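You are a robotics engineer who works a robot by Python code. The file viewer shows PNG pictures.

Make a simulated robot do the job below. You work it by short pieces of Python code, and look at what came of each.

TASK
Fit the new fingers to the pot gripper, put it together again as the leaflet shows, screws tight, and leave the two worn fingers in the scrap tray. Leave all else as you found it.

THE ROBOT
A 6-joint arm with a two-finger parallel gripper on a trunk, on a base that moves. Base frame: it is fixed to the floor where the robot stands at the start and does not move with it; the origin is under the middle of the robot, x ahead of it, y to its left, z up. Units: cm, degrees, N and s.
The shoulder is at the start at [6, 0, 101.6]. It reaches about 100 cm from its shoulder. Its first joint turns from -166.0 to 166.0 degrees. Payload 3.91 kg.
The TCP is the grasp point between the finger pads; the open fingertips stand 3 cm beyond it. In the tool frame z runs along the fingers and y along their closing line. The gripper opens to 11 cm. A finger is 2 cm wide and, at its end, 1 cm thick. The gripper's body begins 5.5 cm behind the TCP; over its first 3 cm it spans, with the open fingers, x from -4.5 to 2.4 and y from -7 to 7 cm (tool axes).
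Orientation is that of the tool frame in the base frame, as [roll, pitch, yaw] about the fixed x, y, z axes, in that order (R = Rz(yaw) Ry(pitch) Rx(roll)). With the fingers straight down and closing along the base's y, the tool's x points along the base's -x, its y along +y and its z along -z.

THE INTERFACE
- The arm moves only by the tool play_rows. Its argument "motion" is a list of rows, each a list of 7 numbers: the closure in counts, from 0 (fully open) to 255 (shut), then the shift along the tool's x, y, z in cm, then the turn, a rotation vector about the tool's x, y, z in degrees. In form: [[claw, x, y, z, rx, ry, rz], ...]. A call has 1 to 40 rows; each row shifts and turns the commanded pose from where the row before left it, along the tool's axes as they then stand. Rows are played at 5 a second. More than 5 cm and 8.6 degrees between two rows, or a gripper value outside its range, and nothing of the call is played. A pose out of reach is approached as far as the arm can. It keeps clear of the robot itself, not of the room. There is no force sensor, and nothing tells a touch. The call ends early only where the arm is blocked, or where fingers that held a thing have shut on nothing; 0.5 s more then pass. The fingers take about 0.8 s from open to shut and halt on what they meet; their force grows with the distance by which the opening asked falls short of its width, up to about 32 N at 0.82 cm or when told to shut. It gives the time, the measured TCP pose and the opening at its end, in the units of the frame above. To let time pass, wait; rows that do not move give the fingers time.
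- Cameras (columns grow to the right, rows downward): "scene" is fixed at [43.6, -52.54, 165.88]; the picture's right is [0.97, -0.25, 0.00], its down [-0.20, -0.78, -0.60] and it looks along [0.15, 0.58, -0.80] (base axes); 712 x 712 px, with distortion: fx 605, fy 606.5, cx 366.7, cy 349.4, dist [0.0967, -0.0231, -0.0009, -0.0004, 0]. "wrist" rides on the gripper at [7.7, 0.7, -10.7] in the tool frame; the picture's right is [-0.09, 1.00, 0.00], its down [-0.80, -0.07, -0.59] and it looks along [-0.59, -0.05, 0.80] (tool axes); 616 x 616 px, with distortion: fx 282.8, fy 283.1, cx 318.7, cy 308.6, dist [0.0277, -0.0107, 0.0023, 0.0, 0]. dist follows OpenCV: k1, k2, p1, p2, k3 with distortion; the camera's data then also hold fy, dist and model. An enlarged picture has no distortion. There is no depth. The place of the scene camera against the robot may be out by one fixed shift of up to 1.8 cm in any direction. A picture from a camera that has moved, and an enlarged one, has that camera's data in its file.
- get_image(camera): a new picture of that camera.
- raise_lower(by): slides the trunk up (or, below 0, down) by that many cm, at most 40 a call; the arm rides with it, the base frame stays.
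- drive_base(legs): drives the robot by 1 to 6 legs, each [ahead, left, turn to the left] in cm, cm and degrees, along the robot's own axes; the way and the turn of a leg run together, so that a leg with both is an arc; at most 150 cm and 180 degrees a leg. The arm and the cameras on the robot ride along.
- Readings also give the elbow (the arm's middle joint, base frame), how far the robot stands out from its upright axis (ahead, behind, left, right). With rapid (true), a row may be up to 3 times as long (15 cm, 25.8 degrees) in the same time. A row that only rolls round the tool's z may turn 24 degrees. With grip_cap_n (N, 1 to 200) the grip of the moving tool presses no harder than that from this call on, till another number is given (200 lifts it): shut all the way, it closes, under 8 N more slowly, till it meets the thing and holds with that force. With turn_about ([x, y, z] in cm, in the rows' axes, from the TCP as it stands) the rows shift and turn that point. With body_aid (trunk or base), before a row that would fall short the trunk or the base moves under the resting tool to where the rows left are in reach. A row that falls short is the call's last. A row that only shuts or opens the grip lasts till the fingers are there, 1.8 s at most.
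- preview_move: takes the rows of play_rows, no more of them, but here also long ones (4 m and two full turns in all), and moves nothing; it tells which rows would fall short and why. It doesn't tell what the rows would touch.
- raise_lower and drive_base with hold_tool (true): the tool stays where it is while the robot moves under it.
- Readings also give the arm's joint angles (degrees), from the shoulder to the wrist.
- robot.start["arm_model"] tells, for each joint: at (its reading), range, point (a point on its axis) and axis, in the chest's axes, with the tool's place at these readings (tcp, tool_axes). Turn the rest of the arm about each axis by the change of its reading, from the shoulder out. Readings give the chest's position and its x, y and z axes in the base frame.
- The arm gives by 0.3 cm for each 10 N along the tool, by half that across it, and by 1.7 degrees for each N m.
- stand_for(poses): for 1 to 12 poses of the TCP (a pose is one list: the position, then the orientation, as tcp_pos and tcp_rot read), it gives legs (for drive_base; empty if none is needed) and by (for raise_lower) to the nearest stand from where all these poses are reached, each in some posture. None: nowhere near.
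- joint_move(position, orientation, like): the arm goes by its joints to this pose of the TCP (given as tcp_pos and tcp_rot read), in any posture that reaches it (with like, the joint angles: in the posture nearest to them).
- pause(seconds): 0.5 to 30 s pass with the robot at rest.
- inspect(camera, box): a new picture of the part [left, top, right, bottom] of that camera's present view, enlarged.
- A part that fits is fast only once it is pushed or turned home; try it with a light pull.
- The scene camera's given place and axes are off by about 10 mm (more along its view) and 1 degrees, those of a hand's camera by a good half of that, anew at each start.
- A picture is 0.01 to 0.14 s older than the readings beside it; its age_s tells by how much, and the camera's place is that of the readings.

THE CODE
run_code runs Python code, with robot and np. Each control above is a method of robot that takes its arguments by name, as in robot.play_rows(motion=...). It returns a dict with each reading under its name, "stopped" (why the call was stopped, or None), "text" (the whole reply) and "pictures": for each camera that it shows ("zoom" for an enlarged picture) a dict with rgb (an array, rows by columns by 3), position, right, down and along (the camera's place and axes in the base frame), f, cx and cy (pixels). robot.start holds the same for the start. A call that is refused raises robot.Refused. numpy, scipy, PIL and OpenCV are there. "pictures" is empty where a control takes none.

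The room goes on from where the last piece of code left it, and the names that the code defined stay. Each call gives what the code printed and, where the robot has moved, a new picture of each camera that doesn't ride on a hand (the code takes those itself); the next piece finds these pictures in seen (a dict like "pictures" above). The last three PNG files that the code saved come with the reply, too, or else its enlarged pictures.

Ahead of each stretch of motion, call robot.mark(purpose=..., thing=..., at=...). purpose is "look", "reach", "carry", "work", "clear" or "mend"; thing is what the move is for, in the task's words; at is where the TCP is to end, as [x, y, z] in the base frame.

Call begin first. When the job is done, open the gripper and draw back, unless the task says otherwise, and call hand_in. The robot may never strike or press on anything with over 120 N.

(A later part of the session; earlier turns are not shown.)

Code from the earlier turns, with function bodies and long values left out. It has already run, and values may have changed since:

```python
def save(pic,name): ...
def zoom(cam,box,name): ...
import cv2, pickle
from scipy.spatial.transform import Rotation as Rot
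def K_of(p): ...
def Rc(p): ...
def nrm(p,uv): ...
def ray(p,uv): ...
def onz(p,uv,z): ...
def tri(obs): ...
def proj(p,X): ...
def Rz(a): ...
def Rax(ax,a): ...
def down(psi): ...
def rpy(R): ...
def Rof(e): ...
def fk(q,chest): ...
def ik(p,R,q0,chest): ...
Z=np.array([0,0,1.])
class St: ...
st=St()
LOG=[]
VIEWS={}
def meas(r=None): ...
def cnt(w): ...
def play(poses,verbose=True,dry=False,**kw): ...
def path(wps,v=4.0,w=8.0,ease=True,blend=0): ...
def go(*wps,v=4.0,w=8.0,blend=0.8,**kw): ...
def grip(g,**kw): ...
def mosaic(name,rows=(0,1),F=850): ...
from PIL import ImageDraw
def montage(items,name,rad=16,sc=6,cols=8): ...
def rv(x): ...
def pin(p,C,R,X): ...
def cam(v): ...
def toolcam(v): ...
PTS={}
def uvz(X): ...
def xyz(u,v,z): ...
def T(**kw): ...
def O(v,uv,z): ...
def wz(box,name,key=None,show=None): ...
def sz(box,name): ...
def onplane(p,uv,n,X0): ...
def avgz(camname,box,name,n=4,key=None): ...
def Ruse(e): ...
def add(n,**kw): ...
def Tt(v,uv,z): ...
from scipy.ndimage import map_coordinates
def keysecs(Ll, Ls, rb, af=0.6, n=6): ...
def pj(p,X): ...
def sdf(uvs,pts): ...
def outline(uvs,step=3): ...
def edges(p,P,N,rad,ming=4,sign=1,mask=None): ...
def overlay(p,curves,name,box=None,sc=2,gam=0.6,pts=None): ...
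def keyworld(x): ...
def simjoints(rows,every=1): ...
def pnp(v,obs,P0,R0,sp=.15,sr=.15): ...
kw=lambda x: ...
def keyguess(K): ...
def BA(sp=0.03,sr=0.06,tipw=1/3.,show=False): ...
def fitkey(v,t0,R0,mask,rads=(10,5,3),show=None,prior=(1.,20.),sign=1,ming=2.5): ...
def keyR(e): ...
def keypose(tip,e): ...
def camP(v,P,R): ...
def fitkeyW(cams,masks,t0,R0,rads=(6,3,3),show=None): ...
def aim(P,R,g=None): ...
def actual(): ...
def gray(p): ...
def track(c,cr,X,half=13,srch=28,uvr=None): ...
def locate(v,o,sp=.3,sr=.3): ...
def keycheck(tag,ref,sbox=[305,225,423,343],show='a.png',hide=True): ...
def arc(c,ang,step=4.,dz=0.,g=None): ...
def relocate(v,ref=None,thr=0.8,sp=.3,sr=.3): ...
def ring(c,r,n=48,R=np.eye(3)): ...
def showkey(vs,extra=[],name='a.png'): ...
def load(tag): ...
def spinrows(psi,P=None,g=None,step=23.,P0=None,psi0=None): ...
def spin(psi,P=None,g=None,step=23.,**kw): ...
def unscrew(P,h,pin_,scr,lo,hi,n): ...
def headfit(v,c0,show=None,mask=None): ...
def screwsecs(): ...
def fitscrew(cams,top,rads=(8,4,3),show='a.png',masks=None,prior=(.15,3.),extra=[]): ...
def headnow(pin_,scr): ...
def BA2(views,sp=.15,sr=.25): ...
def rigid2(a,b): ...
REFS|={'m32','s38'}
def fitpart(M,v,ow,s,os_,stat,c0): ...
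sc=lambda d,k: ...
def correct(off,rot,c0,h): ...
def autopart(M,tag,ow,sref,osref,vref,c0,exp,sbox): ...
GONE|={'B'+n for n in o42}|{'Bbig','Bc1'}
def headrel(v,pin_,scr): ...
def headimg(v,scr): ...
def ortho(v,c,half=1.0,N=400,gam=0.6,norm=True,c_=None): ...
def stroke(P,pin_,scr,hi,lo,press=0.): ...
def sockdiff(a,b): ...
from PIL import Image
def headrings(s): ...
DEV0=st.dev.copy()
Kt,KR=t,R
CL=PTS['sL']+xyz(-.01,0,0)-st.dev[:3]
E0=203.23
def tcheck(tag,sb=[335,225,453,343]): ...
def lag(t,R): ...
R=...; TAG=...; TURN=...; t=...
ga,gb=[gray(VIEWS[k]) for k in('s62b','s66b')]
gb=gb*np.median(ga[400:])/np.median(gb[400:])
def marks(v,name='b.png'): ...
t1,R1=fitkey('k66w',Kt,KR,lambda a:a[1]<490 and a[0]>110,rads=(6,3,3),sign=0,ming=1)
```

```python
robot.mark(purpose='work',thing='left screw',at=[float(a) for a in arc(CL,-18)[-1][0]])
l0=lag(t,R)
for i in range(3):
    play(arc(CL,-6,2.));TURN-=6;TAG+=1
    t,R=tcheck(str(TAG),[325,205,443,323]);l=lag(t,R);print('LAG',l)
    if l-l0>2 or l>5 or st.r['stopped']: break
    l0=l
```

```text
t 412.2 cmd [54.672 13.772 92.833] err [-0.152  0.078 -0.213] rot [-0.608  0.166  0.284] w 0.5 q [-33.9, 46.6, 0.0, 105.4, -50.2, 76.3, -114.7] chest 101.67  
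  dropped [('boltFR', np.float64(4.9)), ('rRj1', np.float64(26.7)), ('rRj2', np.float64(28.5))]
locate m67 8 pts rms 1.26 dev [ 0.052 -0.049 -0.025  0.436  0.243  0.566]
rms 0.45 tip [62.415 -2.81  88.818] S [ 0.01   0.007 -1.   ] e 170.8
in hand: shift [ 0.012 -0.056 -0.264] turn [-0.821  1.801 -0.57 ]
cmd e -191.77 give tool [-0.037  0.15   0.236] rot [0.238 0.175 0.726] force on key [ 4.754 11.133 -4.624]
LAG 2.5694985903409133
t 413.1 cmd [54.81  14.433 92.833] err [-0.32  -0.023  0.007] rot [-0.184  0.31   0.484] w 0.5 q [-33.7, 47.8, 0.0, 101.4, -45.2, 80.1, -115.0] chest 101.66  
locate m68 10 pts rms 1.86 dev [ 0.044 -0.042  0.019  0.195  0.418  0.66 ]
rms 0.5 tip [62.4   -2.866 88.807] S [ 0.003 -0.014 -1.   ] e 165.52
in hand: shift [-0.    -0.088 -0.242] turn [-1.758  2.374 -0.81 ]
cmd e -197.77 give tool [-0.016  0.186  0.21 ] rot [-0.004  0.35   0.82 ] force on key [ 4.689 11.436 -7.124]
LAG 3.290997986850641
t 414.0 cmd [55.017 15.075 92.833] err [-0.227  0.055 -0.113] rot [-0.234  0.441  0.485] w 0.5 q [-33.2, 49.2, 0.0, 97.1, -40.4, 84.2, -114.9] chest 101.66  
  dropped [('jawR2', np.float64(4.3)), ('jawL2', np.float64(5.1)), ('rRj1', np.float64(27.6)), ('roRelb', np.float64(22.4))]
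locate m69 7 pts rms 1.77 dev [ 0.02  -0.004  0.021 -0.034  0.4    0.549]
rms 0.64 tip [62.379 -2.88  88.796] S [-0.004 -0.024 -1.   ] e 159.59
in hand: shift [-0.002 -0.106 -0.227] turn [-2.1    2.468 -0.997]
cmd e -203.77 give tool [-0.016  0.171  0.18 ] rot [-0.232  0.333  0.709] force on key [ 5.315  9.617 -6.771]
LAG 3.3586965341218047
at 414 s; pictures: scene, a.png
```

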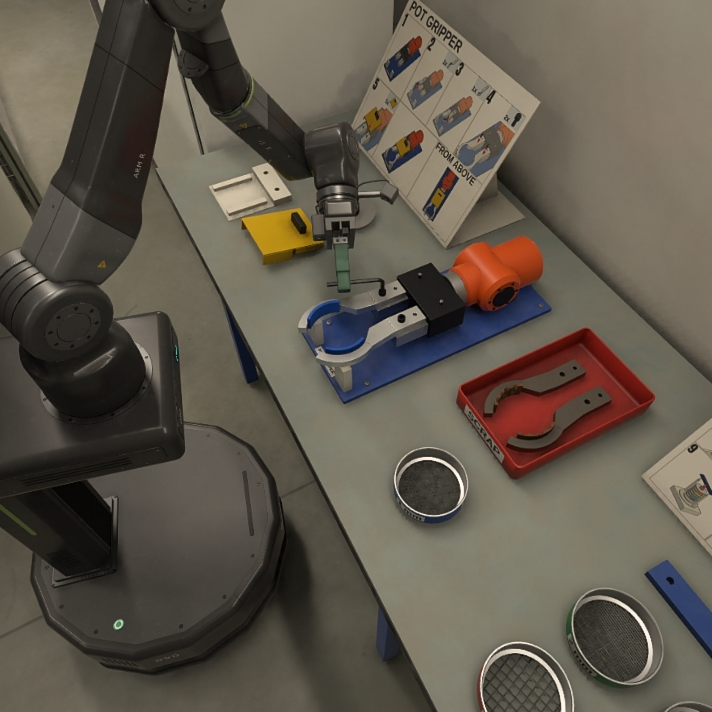

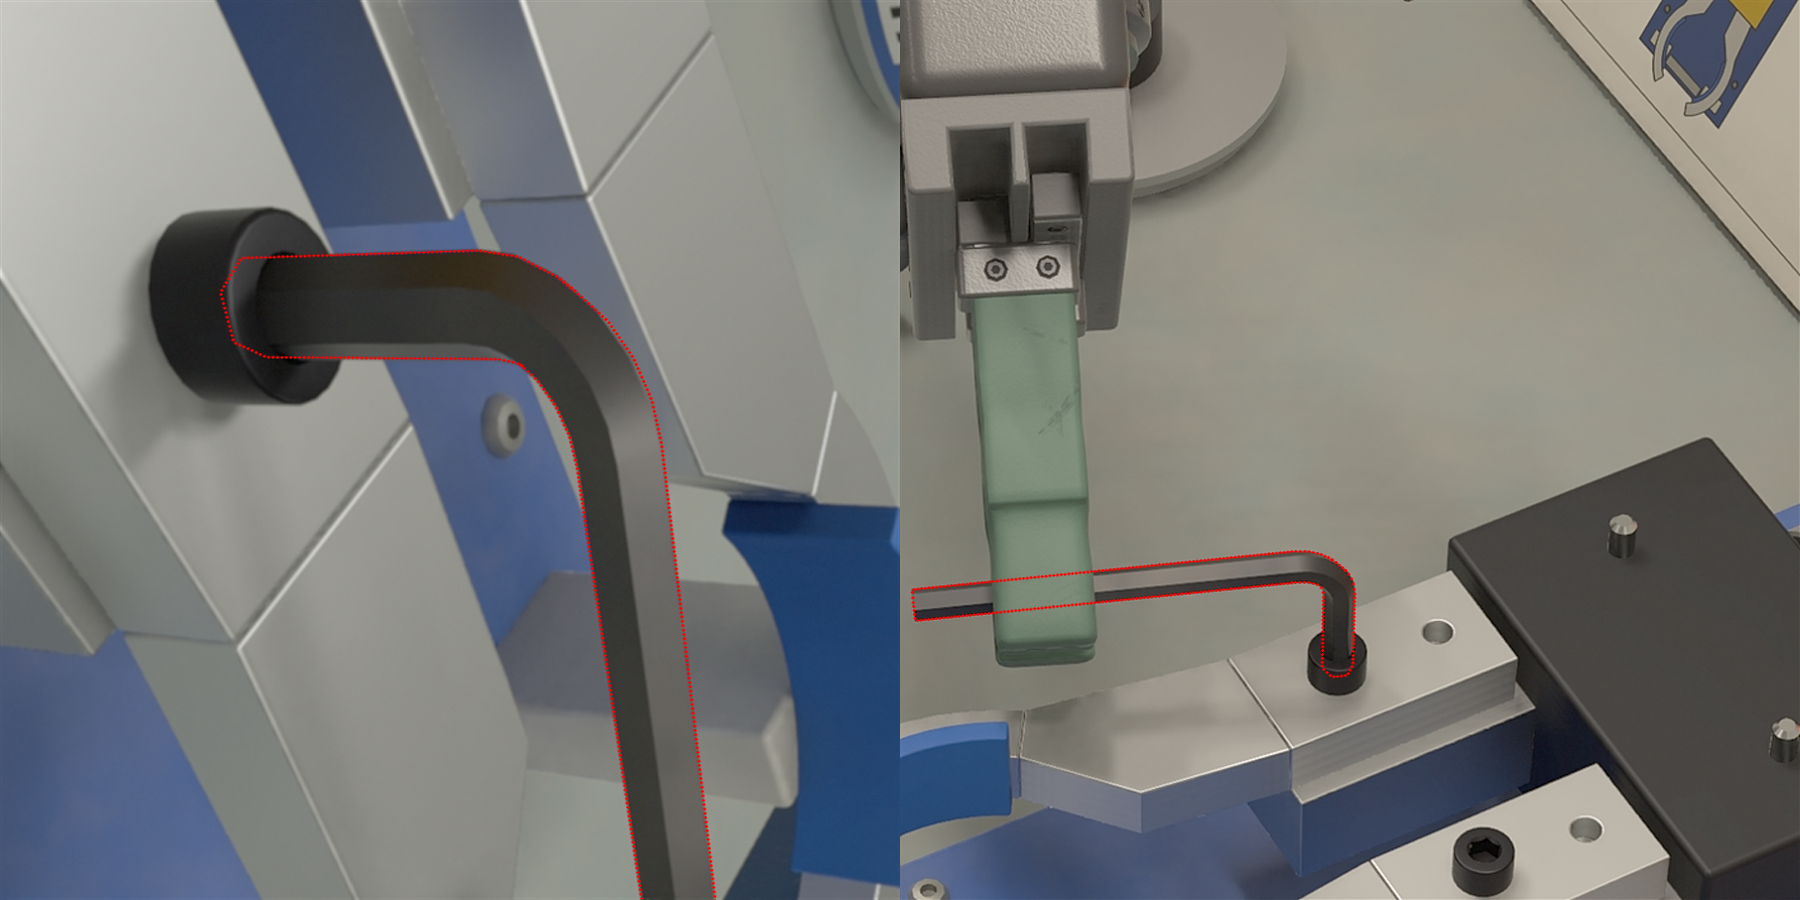

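```python
avgz('wrist',[195,100,298,203],'k69z',6,key='m69')
def crop(v,X,half=.9,N=600,gain=60):
    c=cam(v);q=pj(c,X);s=half*c['f']/((X-c['position'])@c['along'])
    M=np.array([[N/2/s,0,N/2-q[0]*N/2/s],[0,N/2/s,N/2-q[1]*N/2/s]])
    return (255*np.clip(cv2.warpAffine(c.get('fl',c['rgb']).astype(np.float32),M,(N,N),flags=cv2.INTER_CUBIC)/gain,0,1)**.6).astype(np.uint8)
Image.fromarray(np.hstack([crop(v,PTS['sL']-[0,0,.2],gain=90) for v in('k63','k66','k69z')])).save('a.png')
z=avgz('scene',[345,0,545,250],'lf2',3);Image.fromarray(z['rgb']).resize((z['rgb'].shape[1]*3//2,z['rgb'].shape[0]*3//2)).save('b.png')
```

```text
at 414 s; pictures: a.png, b.png
```

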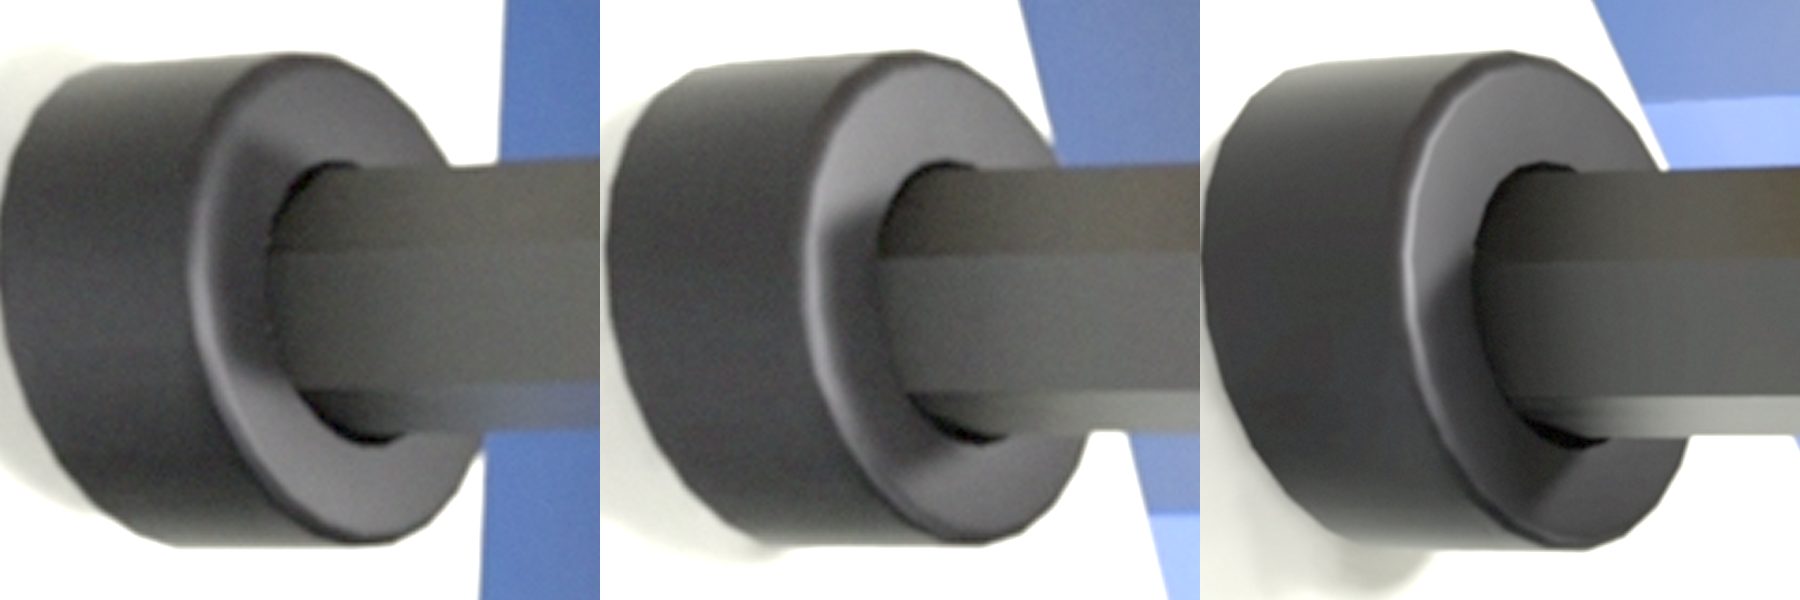

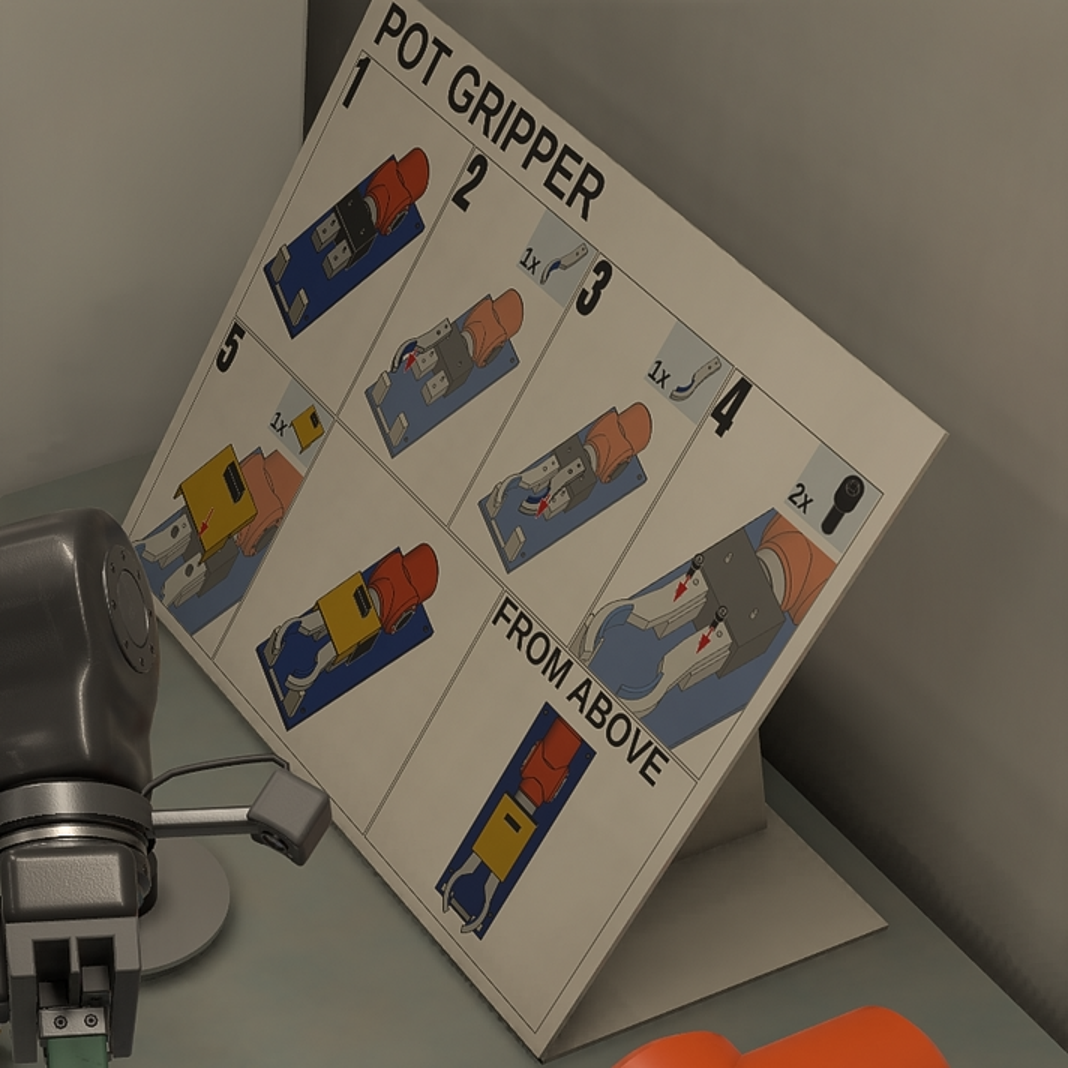

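```python
import scipy.ndimage as ndi
def silh(v,s):
    c=cam(v);g=gray(c);out=[]
    ang=np.arange(0,360,1.);X=np.array([s+xyz(.645*np.cos(np.radians(a)),.645*np.sin(np.radians(a)),-.79) for a in ang])
    q=pj(c,X);q0=pj(c,s-[0,0,.79]);d=uvz(c['position']-s);a0=np.degrees(np.arctan2(d[1],d[0]))
    T=np.roll(q,-1,0)-np.roll(q,1,0);N=np.c_[T[:,1],-T[:,0]];N/=np.linalg.norm(N,axis=1)[:,None];N*=np.sign(np.sum(N*(q-q0),1))[:,None]
    sc=c['f']/((s-c['position'])@c['along']);ts=np.arange(-.1,.1,.001)
    for a,p,n in zip(ang,q,N):
        da=(a-a0+180)%360-180
        if abs(da)>75: continue
        P=p+np.outer(ts*sc,n);pr=map_coordinates(g,[P[:,1],P[:,0]],order=3);lo,hi=pr[:30].mean(),pr[-30:].mean()
        gr=np.clip(np.gradient(pr),0,None);i=ndi.gaussian_filter1d(gr,5).argmax();w=gr*(abs(np.arange(len(ts))-i)<15)
        out.append((a0+da,(w*ts).sum()/w.sum()))
    o=np.array(sorted(out));r=o[:,1]-np.polyval(np.polyfit(o[:,0]-a0,o[:,1],6),o[:,0]-a0);return o[:,0],r
for v,e in zip(['k62z','k63','k64','k65','k66','k67','k68','k69','k69z'],[203,203.2,189,182.75,176.35,170.8,165.5,159.6,159.6]):
    a,r=silh(v,PTS['sL']);sp=[abs(np.mean(r*np.exp(-1j*n*np.radians(a)))) for n in range(12,40)];n=12+int(np.argmax(sp))
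    ph=lambda n:(-np.degrees(np.angle(np.mean(r*np.exp(-1j*n*np.radians(a)))))/n)%(360/n)
    print(v,e,'n',n,round(max(sp),4),'phase24',round(ph(24),1),'e mod 15',round(e%15,1))
```

```text
k62z 203 n 23 0.0009 phase24 8.7 e mod 15 8
k63 203.2 n 24 0.0008 phase24 8.5 e mod 15 8.2
k64 189 n 23 0.0009 phase24 2.0 e mod 15 9
k65 182.75 n 23 0.0009 phase24 9.9 e mod 15 2.8
k66 176.35 n 23 0.0009 phase24 4.3 e mod 15 11.3
k67 170.8 n 23 0.0009 phase24 14.0 e mod 15 5.8
k68 165.5 n 23 0.001 phase24 8.4 e mod 15 0.5
k69 159.6 n 23 0.001 phase24 2.6 e mod 15 9.6
k69z 159.6 n 23 0.001 phase24 2.8 e mod 15 9.6
at 414 s; pictures: none, as the robot has not moved
```

```python
def phase(v,s):
    a,r=silh(v,s);zc=np.mean(r*np.exp(-1j*24*np.radians(a)));return round((-np.degrees(np.angle(zc))/24)%15,1),round(abs(zc),4)
for v in ['k14','k15','k16']:
    if v in VIEWS: print(v,phase(v,PTS['sL']))
for v in ['k19','k20','k21','k22','k23']:
    if v in VIEWS: print(v,phase(v,PTS['sR']))
robot.mark(purpose='work',thing='left screw',at=[float(a) for a in arc(CL,-10)[-1][0]])
l0=lag(t,R)
for i in range(2):
    play(arc(CL,-5,1.7));TURN-=5;TAG+=1
    t,R=tcheck(str(TAG),[315,200,433,318]);l=lag(t,R);print('LAG',l,'phase',phase('k%d'%TAG,PTS['sL']))
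    if l-l0>2 or l>6 or l<l0-.7 or st.r['stopped']: break
    l0=l
```

```text
k14 (np.float64(14.0), np.float64(0.0006))
k15 (np.float64(10.4), np.float64(0.0008))
k16 (np.float64(14.5), np.float64(0.0006))
k19 (np.float64(0.5), np.float64(0.001))
k20 (np.float64(0.9), np.float64(0.0009))
k22 (np.float64(1.4), np.float64(0.0008))
t 414.9 cmd [55.24  15.592 92.833] err [-0.14   0.028 -0.143] rot [-0.028  0.728  0.585] w 0.51 q [-32.6, 50.4, 0.0, 93.6, -36.8, 87.6, -114.7] chest 101.67  
  dropped [('jawR2', np.float64(4.3)), ('noLelb', np.float64(7.0)), ('rRj1', np.float64(16.9)), ('roRelb', np.float64(28.4))]
locate m70 6 pts rms 1.87 dev [-0.017 -0.055  0.013  0.022  0.573  0.65 ]
rms 0.63 tip [62.389 -2.844 88.786] S [-0.002 -0.016 -1.   ] e 155.31
in hand: shift [ 0.001 -0.12  -0.286] turn [-1.647  3.088 -1.158]
cmd e -208.77 give tool [-0.019  0.193  0.235] rot [-0.176  0.505  0.81 ] force on key [ 7.414 11.089 -7.15 ]
LAG 4.0756992437463 phase (np.float64(13.6), np.float64(0.0008))
t 415.8 cmd [55.507 16.087 92.833] err [-0.397  0.003 -0.093] rot [-0.187  0.696  0.686] w 0.54 q [-31.9, 51.7, 0.0, 90.2, -33.6, 91.0, -113.8] chest 101.59  
  dropped [('nLj1', np.float64(28.9)), ('nLj2', np.float64(5.2)), ('noLelb', np.float64(26.7)), ('rRj1', np.float64(12.6))]
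locate m71 5 pts rms 1.39 dev [-0.031 -0.106  0.016 -0.112  0.776  0.434]
rms 0.65 tip [62.42  -2.82  88.769] S [ 0.002 -0.008 -1.   ] e 151.14
in hand: shift [-0.003 -0.17  -0.354] turn [-0.849  4.078 -1.562]
cmd e -213.77 give tool [0.01  0.223 0.279] rot [-0.31   0.709  0.594] force on key [ 8.003 13.346 -8.091]
LAG 4.9145417810834715 phase (np.float64(8.6), np.float64(0.001))
at 416 s; pictures: scene, a.png
```

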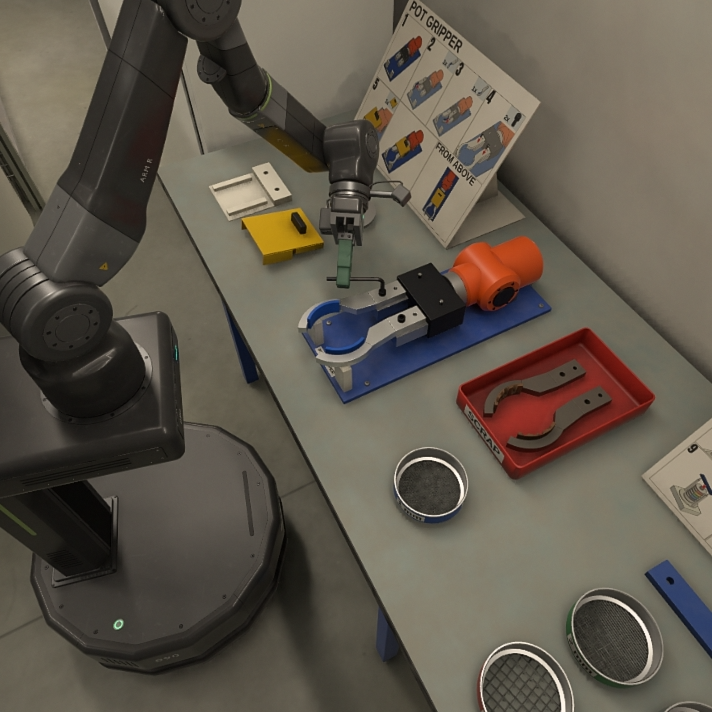

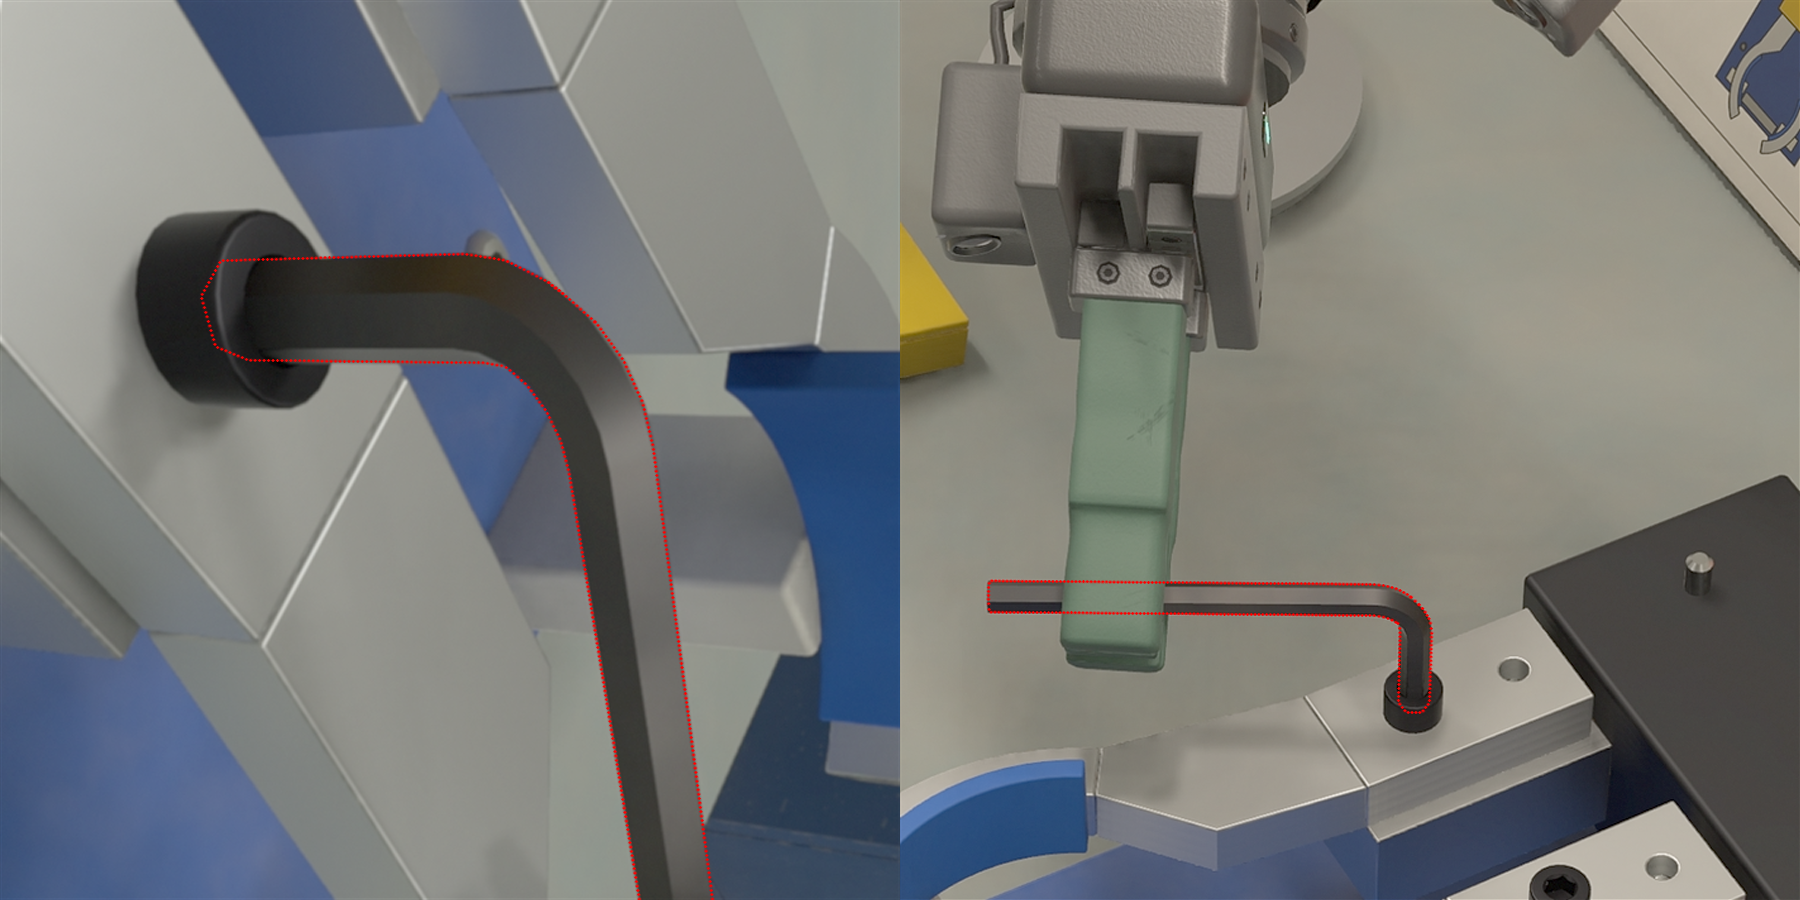

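```python
print([k for k in VIEWS if 'P' not in VIEWS[k]])
Image.fromarray(np.vstack([np.hstack([crop(v,PTS[s]-[0,0,.3],half=1.1,N=600,gain=200) for v in('sc3','s60')]) for s in('sL','sR')])).save('a.png')
def prof(v,s,r0,r1,z,amid=None,aw=45):
    c=cam(v);g=gray(c);d=uvz(c['position']-s);a0=np.degrees(np.arctan2(d[1],d[0])) if amid is None else amid
    q=pj(c,np.array([s+xyz(r0*np.cos(a),r0*np.sin(a),z) for a in np.radians(np.linspace(a0-aw,a0+aw,31))]));ts=np.arange(-4,4.01,.1)
    return ts,np.array([map_coordinates(g,[q[:,1]+t_,q[:,0]],order=3).mean() for t_ in ts])
for s in('sL','sR'):
    c=cam('s60');print(s,'px per 360deg',pj(c,PTS[s]-[0,0,.125])-pj(c,PTS[s]))
    for v in('sc3','s60'):
        ts,p=prof(v,PTS[s],.61,0,0);i=p.argmax();w=np.clip(p-(p[i]+max(p[max(i-25,0)],p[min(i+25,80)]))/2,0,None)
        ts,p2=prof(v,PTS[s],.36,0,0);g2=np.gradient(p2);w2=np.clip(g2-g2.max()/3,0,None)
        ts,p3=prof(v,PTS[s],.64,0,0,amid=60);g3=-np.gradient(p3);w3=np.clip(g3-g3.max()/3,0,None)
        ts,p4=prof(v,PTS[s],.64,0,-.79);g4=np.gradient(p4);w4=np.clip(g4-g4.max()/3,0,None)
        e=[(w*ts).sum()/w.sum() for w in(w,w2,w3,w4)]
        print(v,np.round(e,2),'mid',round((e[2]+e[3])/2,3))
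```

```text
['zs2', 'zg', 'zt', 'zf', 'zk', 'fz1', 'fz2', 'sc1', 'sc2', 'sc3', 'sk2', 'sk3', 'sk4', 'sc4', 'sc5', 'sc6', 'sc7', 's13', 's14', 's15', 's16', 's18', 's19', 's20', 's22', 's24', 's27', 's28', 's29', 's30', 's31', 's32', 's33', 's34', 's35', 's36', 's37', 's38', 's39', 's40', 's41', 's42', 's43', 's44', 's45', 's46', 's47', 's49', 'sq1', 's51', 's52', 's53', 'ris1', 'srl', 's60', 's62', 's62b', 's63', 's64', 's65', 's66', 's66b', 's67', 's68', 's69', 'lf2', 's70', 's71']
sL px per 360deg [-0.106  3.034]
sc3 [-0.73 -0.69 -0.14 -0.36] mid -0.249
s60 [-0.62 -0.26 -0.14 -0.35] mid -0.245
sR px per 360deg [-0.229  2.973]
sc3 [-0.69 -0.36 -0.07 -0.22] mid -0.141
s60 [-0.68 -0.26 -0.09 -0.2 ] mid -0.145
at 416 s; pictures: a.png
```

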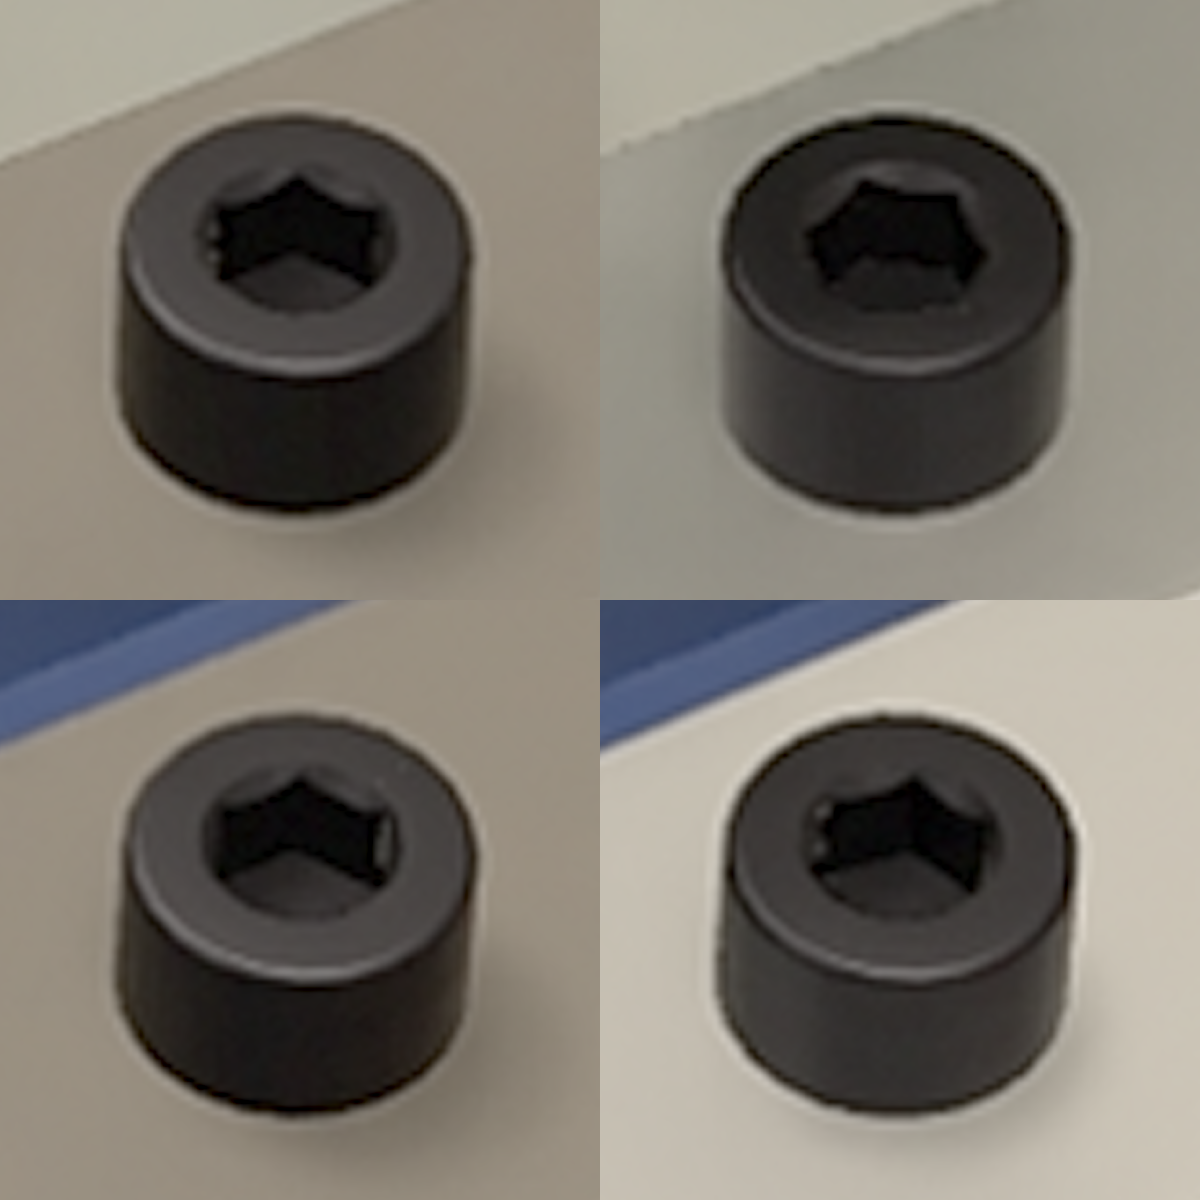

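```python
def edgez(v,s):
    ts,p3=prof(v,PTS[s],.64,0,0,amid=60);g3=-np.gradient(p3);w3=np.clip(g3-g3.max()/3,0,None)
    ts,p4=prof(v,PTS[s],.64,0,-.79);g4=np.gradient(p4);w4=np.clip(g4-g4.max()/3,0,None)
    c=cam(v);k=(pj(c,PTS[s]-[0,0,.125])-pj(c,PTS[s]))[1]/360
    return np.round([(w*ts).sum()/w.sum()/k for w in(w3,w4)],1),round(g3.max()*10),round(g4.max()*10),round(c['f']),c['cy']
for s,vs_ in (('sL',['sc1','sc2','sc3','sc4','sc5','sc6','sc7','s13','s14','s15','s16','s18','s19','s20','s22','s24','s27','s60','s62','s63','s64','s65','s66','s67','s68','s69','s70','s71']),('sR',['sc3','s13','s14','s15','s16','s18','s19','s20','s22','s24','s27','s28','s29','s60','s62','s63','s64','s65','s66'])):
    for v in vs_:
        try: print(s,v,edgez(v,s))
        except Exception as e: print(s,v,'-')
```

```text
sL sc1 (array([-71.8, 283.3]), 0, 1, 3086, 606.0)
sL sc2 (array([-50.9, -74.6]), 50, 44, 2705, 795.4)
sL sc3 (array([-17. , -42.1]), 44, 38, 3656, 628.4)
sL sc4 (array([-44.1, -71.2]), 42, 36, 3654, 748.1)
sL sc5 (array([-27.2, -66.9]), 36, 35, 3659, 748.5)
sL sc6 (array([-20.9, -61.3]), 35, 41, 3662, 719.0)
sL sc7 (array([-24.5, -72.7]), 37, 29, 3654, 778.1)
sL s13 (array([ 11.4, -72.3]), 13, 29, 3654, 778.1)
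sL s14 (array([  5. , -70.7]), 13, 29, 3654, 778.1)
sL s15 (array([ -9.4, -76.1]), 11, 29, 3654, 748.1)
sL s16 (array([-28.7, -76.9]), 9, 32, 3654, 748.1)
sL s18 (array([-121.6, -123.7]), 43, 33, 3654, 748.1)
sL s19 (array([-115.3, -113. ]), 45, 30, 3654, 658.3)
sL s20 (array([-114.9, -113.7]), 43, 31, 3654, 658.3)
sL s22 (array([-114.2, -111.2]), 43, 32, 3654, 658.3)
sL s24 (array([-116.6, -111.9]), 48, 33, 3654, 658.3)
sL s27 (array([-168.7,  202.5]), 0, 0, 3654, 688.2)
sL s60 (array([-16.5, -41.5]), 50, 44, 3656, 628.4)
sL s62 (array([-91.2, -68.7]), 22, 56, 3654, 748.1)
sL s63 (array([-36.3, -66.9]), 19, 55, 3654, 748.1)
sL s64 (array([-21.5, -60.5]), 24, 55, 3654, 748.1)
sL s65 (array([-21.5, -64.1]), 27, 66, 3654, 808.0)
sL s66 (array([-20.1, -64.8]), 26, 61, 3654, 808.0)
sL s67 (array([ -6.9, -64.4]), 24, 44, 3654, 867.6)
sL s68 (array([ -8.1, -63.7]), 19, 42, 3654, 867.6)
sL s69 (array([ -3. , -64.7]), 18, 45, 3654, 867.6)
sL s70 (array([-10. , -58.5]), 16, 53, 3654, 897.4)
sL s71 (array([ -2.6, -60.3]), 14, 51, 3654, 897.4)
sR sc3 (array([ -8.1, -26.1]), 42, 43, 3656, 628.4)
sR s13 (array([-40.7, -54.6]), 35, 35, 3654, 778.1)
sR s14 (array([-40.7, -55. ]), 35, 35, 3654, 778.1)
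sR s15 (array([-36.6, -68.5]), 39, 40, 3654, 748.1)
sR s16 (array([-37.6, -67.1]), 42, 44, 3654, 748.1)
sR s18 (array([-37.5, -66.8]), 42, 44, 3654, 748.1)
sR s19 (array([-11.3, -55. ]), 13, 42, 3654, 658.3)
sR s20 (array([-37.9, -54.9]), 13, 42, 3654, 658.3)
sR s22 (array([-40.2, -52.4]), 12, 42, 3654, 658.3)
sR s24 (array([-71.8, -90. ]), 40, 21, 3654, 658.3)
sR s27 (array([-73.9, -73.7]), 31, 31, 3654, 688.2)
sR s28 (array([-76.6, -73.8]), 31, 31, 3654, 688.2)
sR s29 (array([-70.1, -75.7]), 29, 40, 3654, 748.1)
sR s60 (array([-11.3, -23.8]), 79, 63, 3656, 628.4)
sR s62 (array([-41.1, -60.9]), 87, 78, 3654, 748.1)
sR s63 (array([-41.2, -61.1]), 88, 79, 3654, 748.1)
sR s64 (array([-41. , -61.2]), 87, 79, 3654, 748.1)
sR s65 (array([-44. , -63.5]), 101, 62, 3654, 808.0)
sR s66 (array([-44.5, -62.8]), 101, 62, 3654, 808.0)
at 416 s; pictures: none, as the robot has not moved
```

```python
for i,l in enumerate(LOG):
    L=uvz(l['R']@KR[:,1]);S=l['R']@KR[:,0]
    if S[2]<-.95:
        er=Rot.from_matrix(l['mR']@l['R'].T).as_rotvec(degrees=True)
        print(i,uvz(l['P']).round(2),'e',round(np.degrees(np.arctan2(L[1],L[0]))%360,1),'err tool',(l['R'].T@(l['mp']-l['P'])).round(2),'rot',er.round(2),l['w'])
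Image.fromarray(np.hstack([ortho('s19',uvz(PTS['sL']),norm=100),ortho('s24',uvz(PTS['sL']),norm=100),ortho('s24',uvz(PTS['sR']),norm=100),ortho('s27',uvz(PTS['sR']),norm=100)])).save('b.png')
```

```text
12 [59.87  5.39 96.66] e 125.8 err tool [-5.24 -1.04 -1.72] rot [  6.86 -10.79  -4.21] 0.01
23 [60.27  3.28 94.65] e 121.6 err tool [-0.11 -0.22 -0.05] rot [-0.28  0.05 -0.31] 0.54
24 [60.28  3.26 93.51] e 120.7 err tool [-0.19 -0.14 -0.13] rot [-0.28 -0.17 -0.06] 0.54
25 [60.28  3.26 92.85] e 120.7 err tool [-0.2  -0.2   0.05] rot [-0.42 -0.31  0.14] 0.54
26 [58.76  2.52 92.77] e 135.7 err tool [-0.27 -0.18 -0.08] rot [-0.21 -0.01 -0.26] 0.51
27 [57.12  0.96 92.77] e 155.7 err tool [-0.19 -0.08 -0.19] rot [-0.38  0.05 -0.26] 0.51
28 [56.19 -4.95 92.8 ] e 210.7 err tool [-0.04  0.02 -0.22] rot [-0.47 -0.21 -0.06] 0.51
29 [56.19 -4.95 94.7 ] e 210.7 err tool [ 0.05 -0.14 -0.29] rot [-0.4  -0.28 -0.16] 0.55
30 [55.97 -7.93 93.61] e 180.6 err tool [-0.26 -0.11 -0.21] rot [-0.16 -0.01 -0.14] 0.55
31 [56.06 -8.   92.74] e 180.4 err tool [-0.17 -0.05 -0.36] rot [-0.08 -0.06  0.21] 0.55
32 [55.98 -8.44 92.7 ] e 184.4 err tool [-0.15 -0.12 -0.38] rot [-0.23 -0.23 -0.09] 0.53
33 [55.93 -8.89 92.7 ] e 188.4 err tool [-0.19 -0.09 -0.26] rot [-0.03 -0.17  0.01] 0.53
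34 [ 56.76 -12.58  92.73] e 222.4 err tool [-0.01 -0.1  -0.26] rot [ 0.15 -0.21  0.01] 0.53
35 [ 56.76 -12.58  94.63] e 222.4 err tool [ 0.06 -0.21 -0.28] rot [-0.22  0.15  0.01] 0.5
184 [56.05 -4.35 93.54] e 203.4 err tool [ 0.   -0.22 -0.14] rot [-0.03 -0.28 -0.32] 0.52
185 [55.98 -4.31 92.91] e 203.4 err tool [ 0.   -0.29 -0.24] rot [-0.03 -0.28 -0.32] 0.52
186 [55.86 -2.63 92.83] e 188.4 err tool [-0.06 -0.21 -0.12] rot [-0.41 -0.06 -0.12] 0.53
187 [55.95 -1.85 92.83] e 181.4 err tool [-0.22 -0.23 -0.09] rot [-0.38 -0.11  0.08] 0.53
188 [56.14 -1.09 92.83] e 174.4 err tool [-0.08 -0.1  -0.1 ] rot [-0.1  -0.01  0.48] 0.53
189 [56.38 -0.45 92.83] e 168.4 err tool [-0.15 -0.23  0.03] rot [-0.61  0.17  0.28] 0.5
190 [56.68  0.15 92.83] e 162.4 err tool [-0.32  0.03  0.03] rot [-0.18  0.31  0.48] 0.5
191 [57.04  0.72 92.83] e 156.4 err tool [-0.23 -0.11  0.04] rot [-0.23  0.44  0.48] 0.5
192 [57.39  1.16 92.83] e 151.4 err tool [-0.14 -0.12  0.08] rot [-0.03  0.73  0.59] 0.51
193 [57.77  1.58 92.83] e 146.4 err tool [-0.38 -0.02  0.15] rot [-0.19  0.7   0.69] 0.54
at 416 s; pictures: b.png
```

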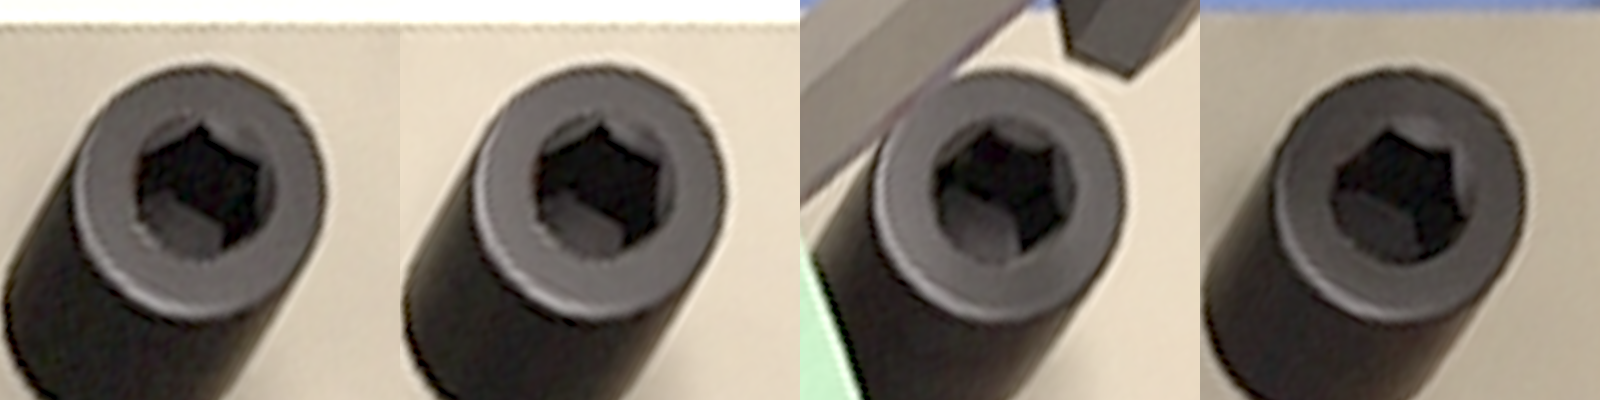

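```python
robot.mark(purpose='clear',thing='left screw',at=[float(a) for a in arc(CL,9)[-1][0]])
play(arc(CL,9,2.3));TURN+=9;TAG+=1
t,R=tcheck(str(TAG),[315,200,433,318]);l=lag(t,R);print('LAG',l,'phase',phase('k%d'%TAG,PTS['sL']))
```

```text
t 416.9 cmd [55.058 15.18  92.833] err [-0.218  0.2   -0.143] rot [-0.061  0.215 -0.416] w 0.51 q [-33.1, 49.7, 0.0, 95.7, -39.0, 85.4, -114.5] chest 101.59  
  dropped [('lab2', np.float64(5.5)), ('jawR2', np.float64(4.1)), ('jawL2', np.float64(4.0)), ('roRelb', np.float64(37.0))]
locate m72 7 pts rms 1.3 dev [ 0.041  0.26  -0.028  0.075  0.288 -0.356]
rms 0.65 tip [62.377 -2.899 88.813] S [-0.004 -0.05  -0.999] e 156.73
in hand: shift [ 0.006 -0.004 -0.163] turn [-3.571  1.907 -0.012]
cmd e -204.77 give tool [-0.036 -0.005 -0.022] rot [-0.123  0.22  -0.196] force on key [ 1.843 -1.722 -0.057]
LAG 1.4974389003146484 phase (np.float64(8.7), np.float64(0.0007))
at 417 s; pictures: scene, a.png
```

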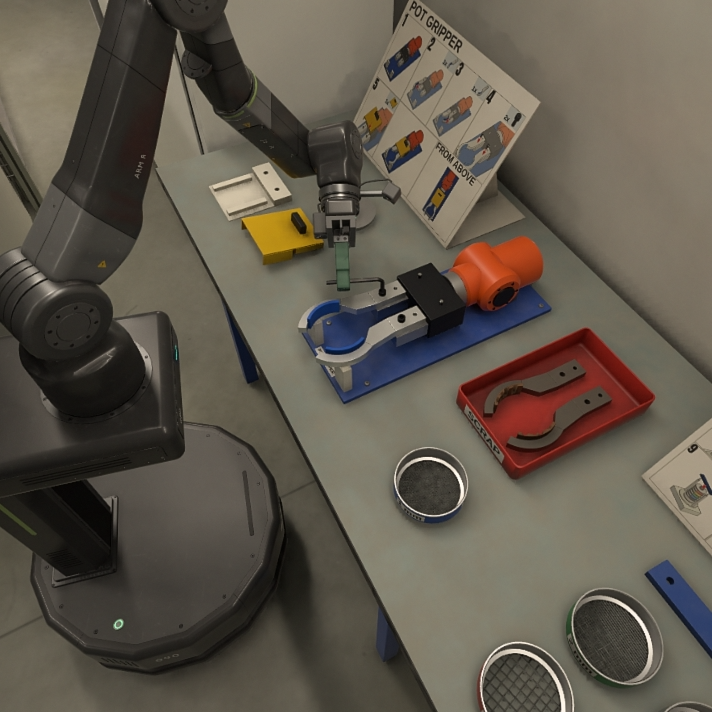

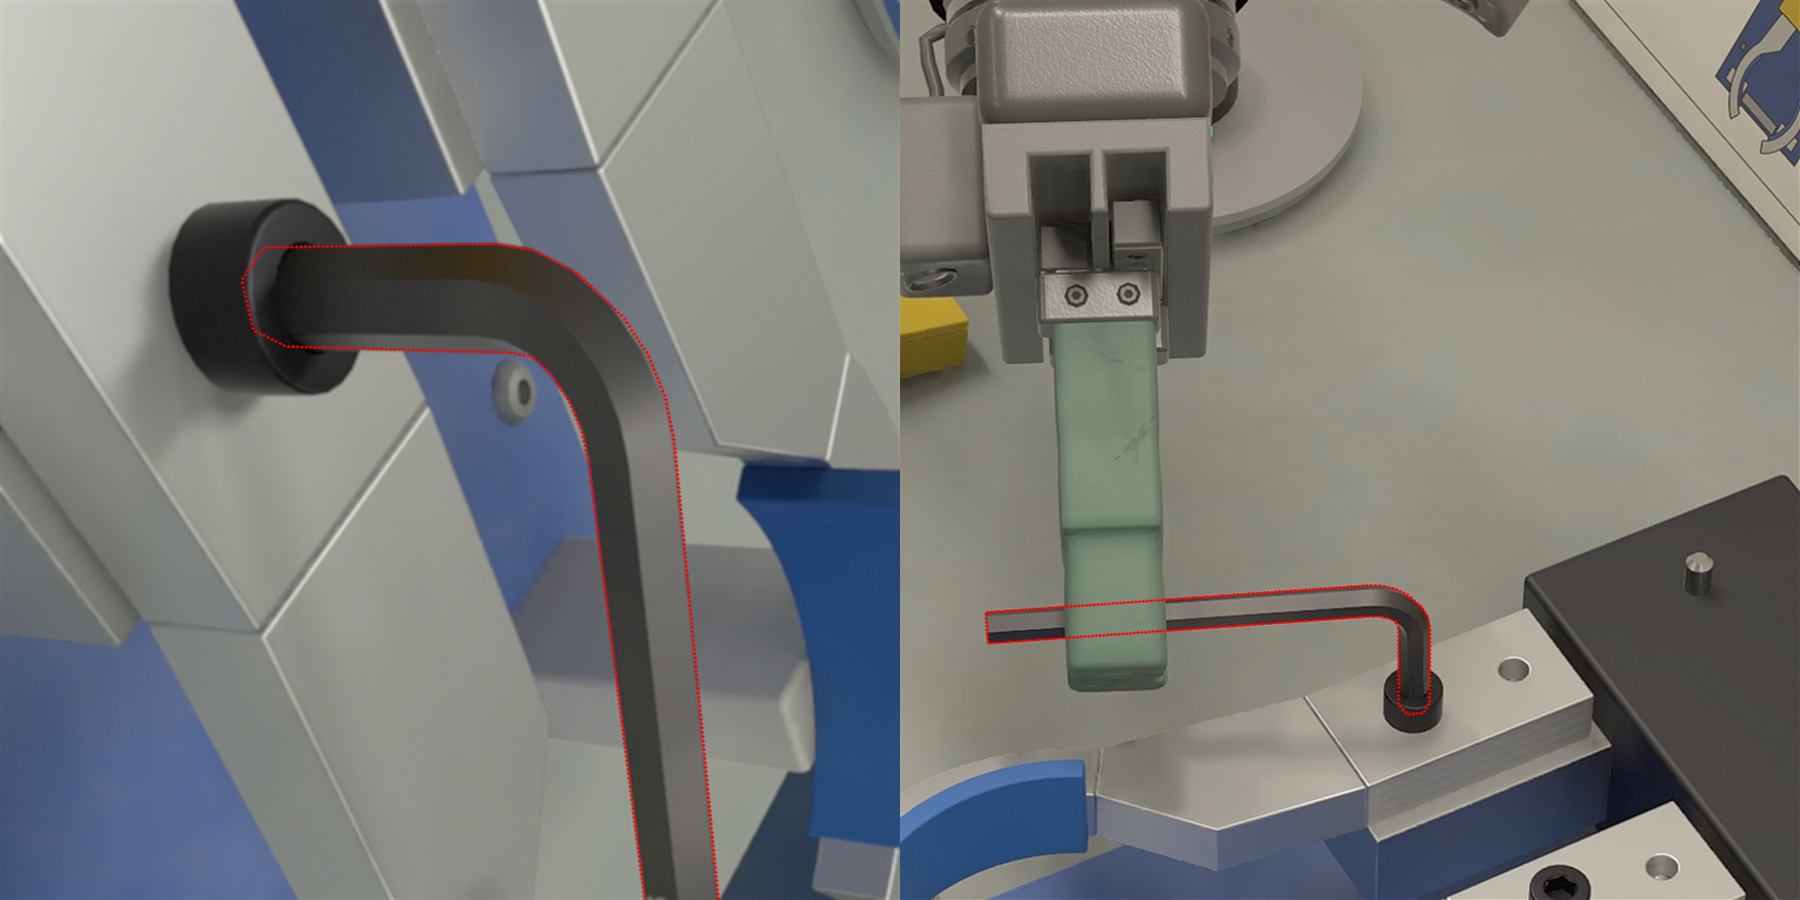

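```python
def setbase(c):
    global TB;TB=dict(P=st.P.copy(),R=st.R.copy(),c=c.copy(),a=0.,d=0.)
def tpose(a,d):
    R=Rz(a)@TB['R'];P=TB['c']+Rz(a)@(TB['P']-TB['c']);L=R@KR[:,1];T=np.cross(L,Z);T/=np.linalg.norm(T);return P+d*T,R,255
def trows(a,d,step=2.5):
    n=max(2,int(np.ceil(abs(a-TB['a'])/step)));rows=[tpose(TB['a']+(a-TB['a'])*k/n,TB['d']+(d-TB['d'])*k/n) for k in range(1,n+1)];TB.update(a=a,d=d);return rows
def tlook(s,sb):
    global TAG;TAG+=1
    t,R=keycheck(str(TAG),None,sb);REFS.append('m%d'%TAG) if isinstance(REFS,list) else REFS.add('m%d'%TAG)
    d=st.dev-DEV0;F=-st.R@((st.R.T@d[:3])*np.array([66.7,66.7,33.3]))
    print('force',uvz(F).round(1),'rot',d[3:].round(2),'grip pt',(t-R[:,1]*t[0]/R[0,1]).round(2),'phase',phase('k%d'%TAG,PTS[s]));return t,R
DEV0=st.dev.copy();setbase(CL)
simjoints([tpose(a,.5) for a in(-15,-25,-35,-45)])
robot.mark(purpose='work',thing='left screw',at=[float(a) for a in tpose(-24,.45)[0]])
play(trows(-16,.38));t,R=tlook('sL',[315,200,433,318])
```

```text
0 [58.6  2.4 92.8] [ -31.   54.    0.   85.  -29.   96. -112.] 0.0 wrist [ 69.8  16.1 103.2]
1 [59.6  3.  92.8] [ -29.   56.    0.   78.  -23.  102. -109.] 0.0 wrist [ 73.   14.5 103.2]
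2 [60.7  3.3 92.8] [ -26.   58.    0.   71.  -17.  108. -105.] 0.0 wrist [ 75.9  12.4 103.2]
3 [61.8  3.5 92.8] [ -24.   60.    0.   65.  -11.  113. -100.] 0.0 wrist [ 78.3   9.8 103.2]
t 418.6 cmd [56.118 17.079 92.833] err [-0.478 -0.259 -0.083] rot [0.035 0.761 0.285] w 0.52 q [-30.7, 53.4, 0.0, 85.1, -28.7, 95.8, -112.2] chest 101.62  
  dropped [('noLj', np.float64(10.5)), ('noLelb', np.float64(10.0)), ('rRj2', np.float64(18.0))]
locate m73 4 pts rms 0.95 dev [ 0.144 -0.279 -0.062 -0.195  2.222  0.163]
rms 0.79 tip [62.635 -2.929 88.621] S [-0.036 -0.051 -0.998] e 144.65
in hand: shift [-0.023 -0.124 -0.356] turn [-3.367  5.245 -0.965]
force [-5.  27.8 -4.5] rot [-0.27  1.93  0.52] grip pt [ 0.   -0.01  1.84] phase (np.float64(14.0), np.float64(0.0076))
at 419 s; pictures: scene, a.png
```

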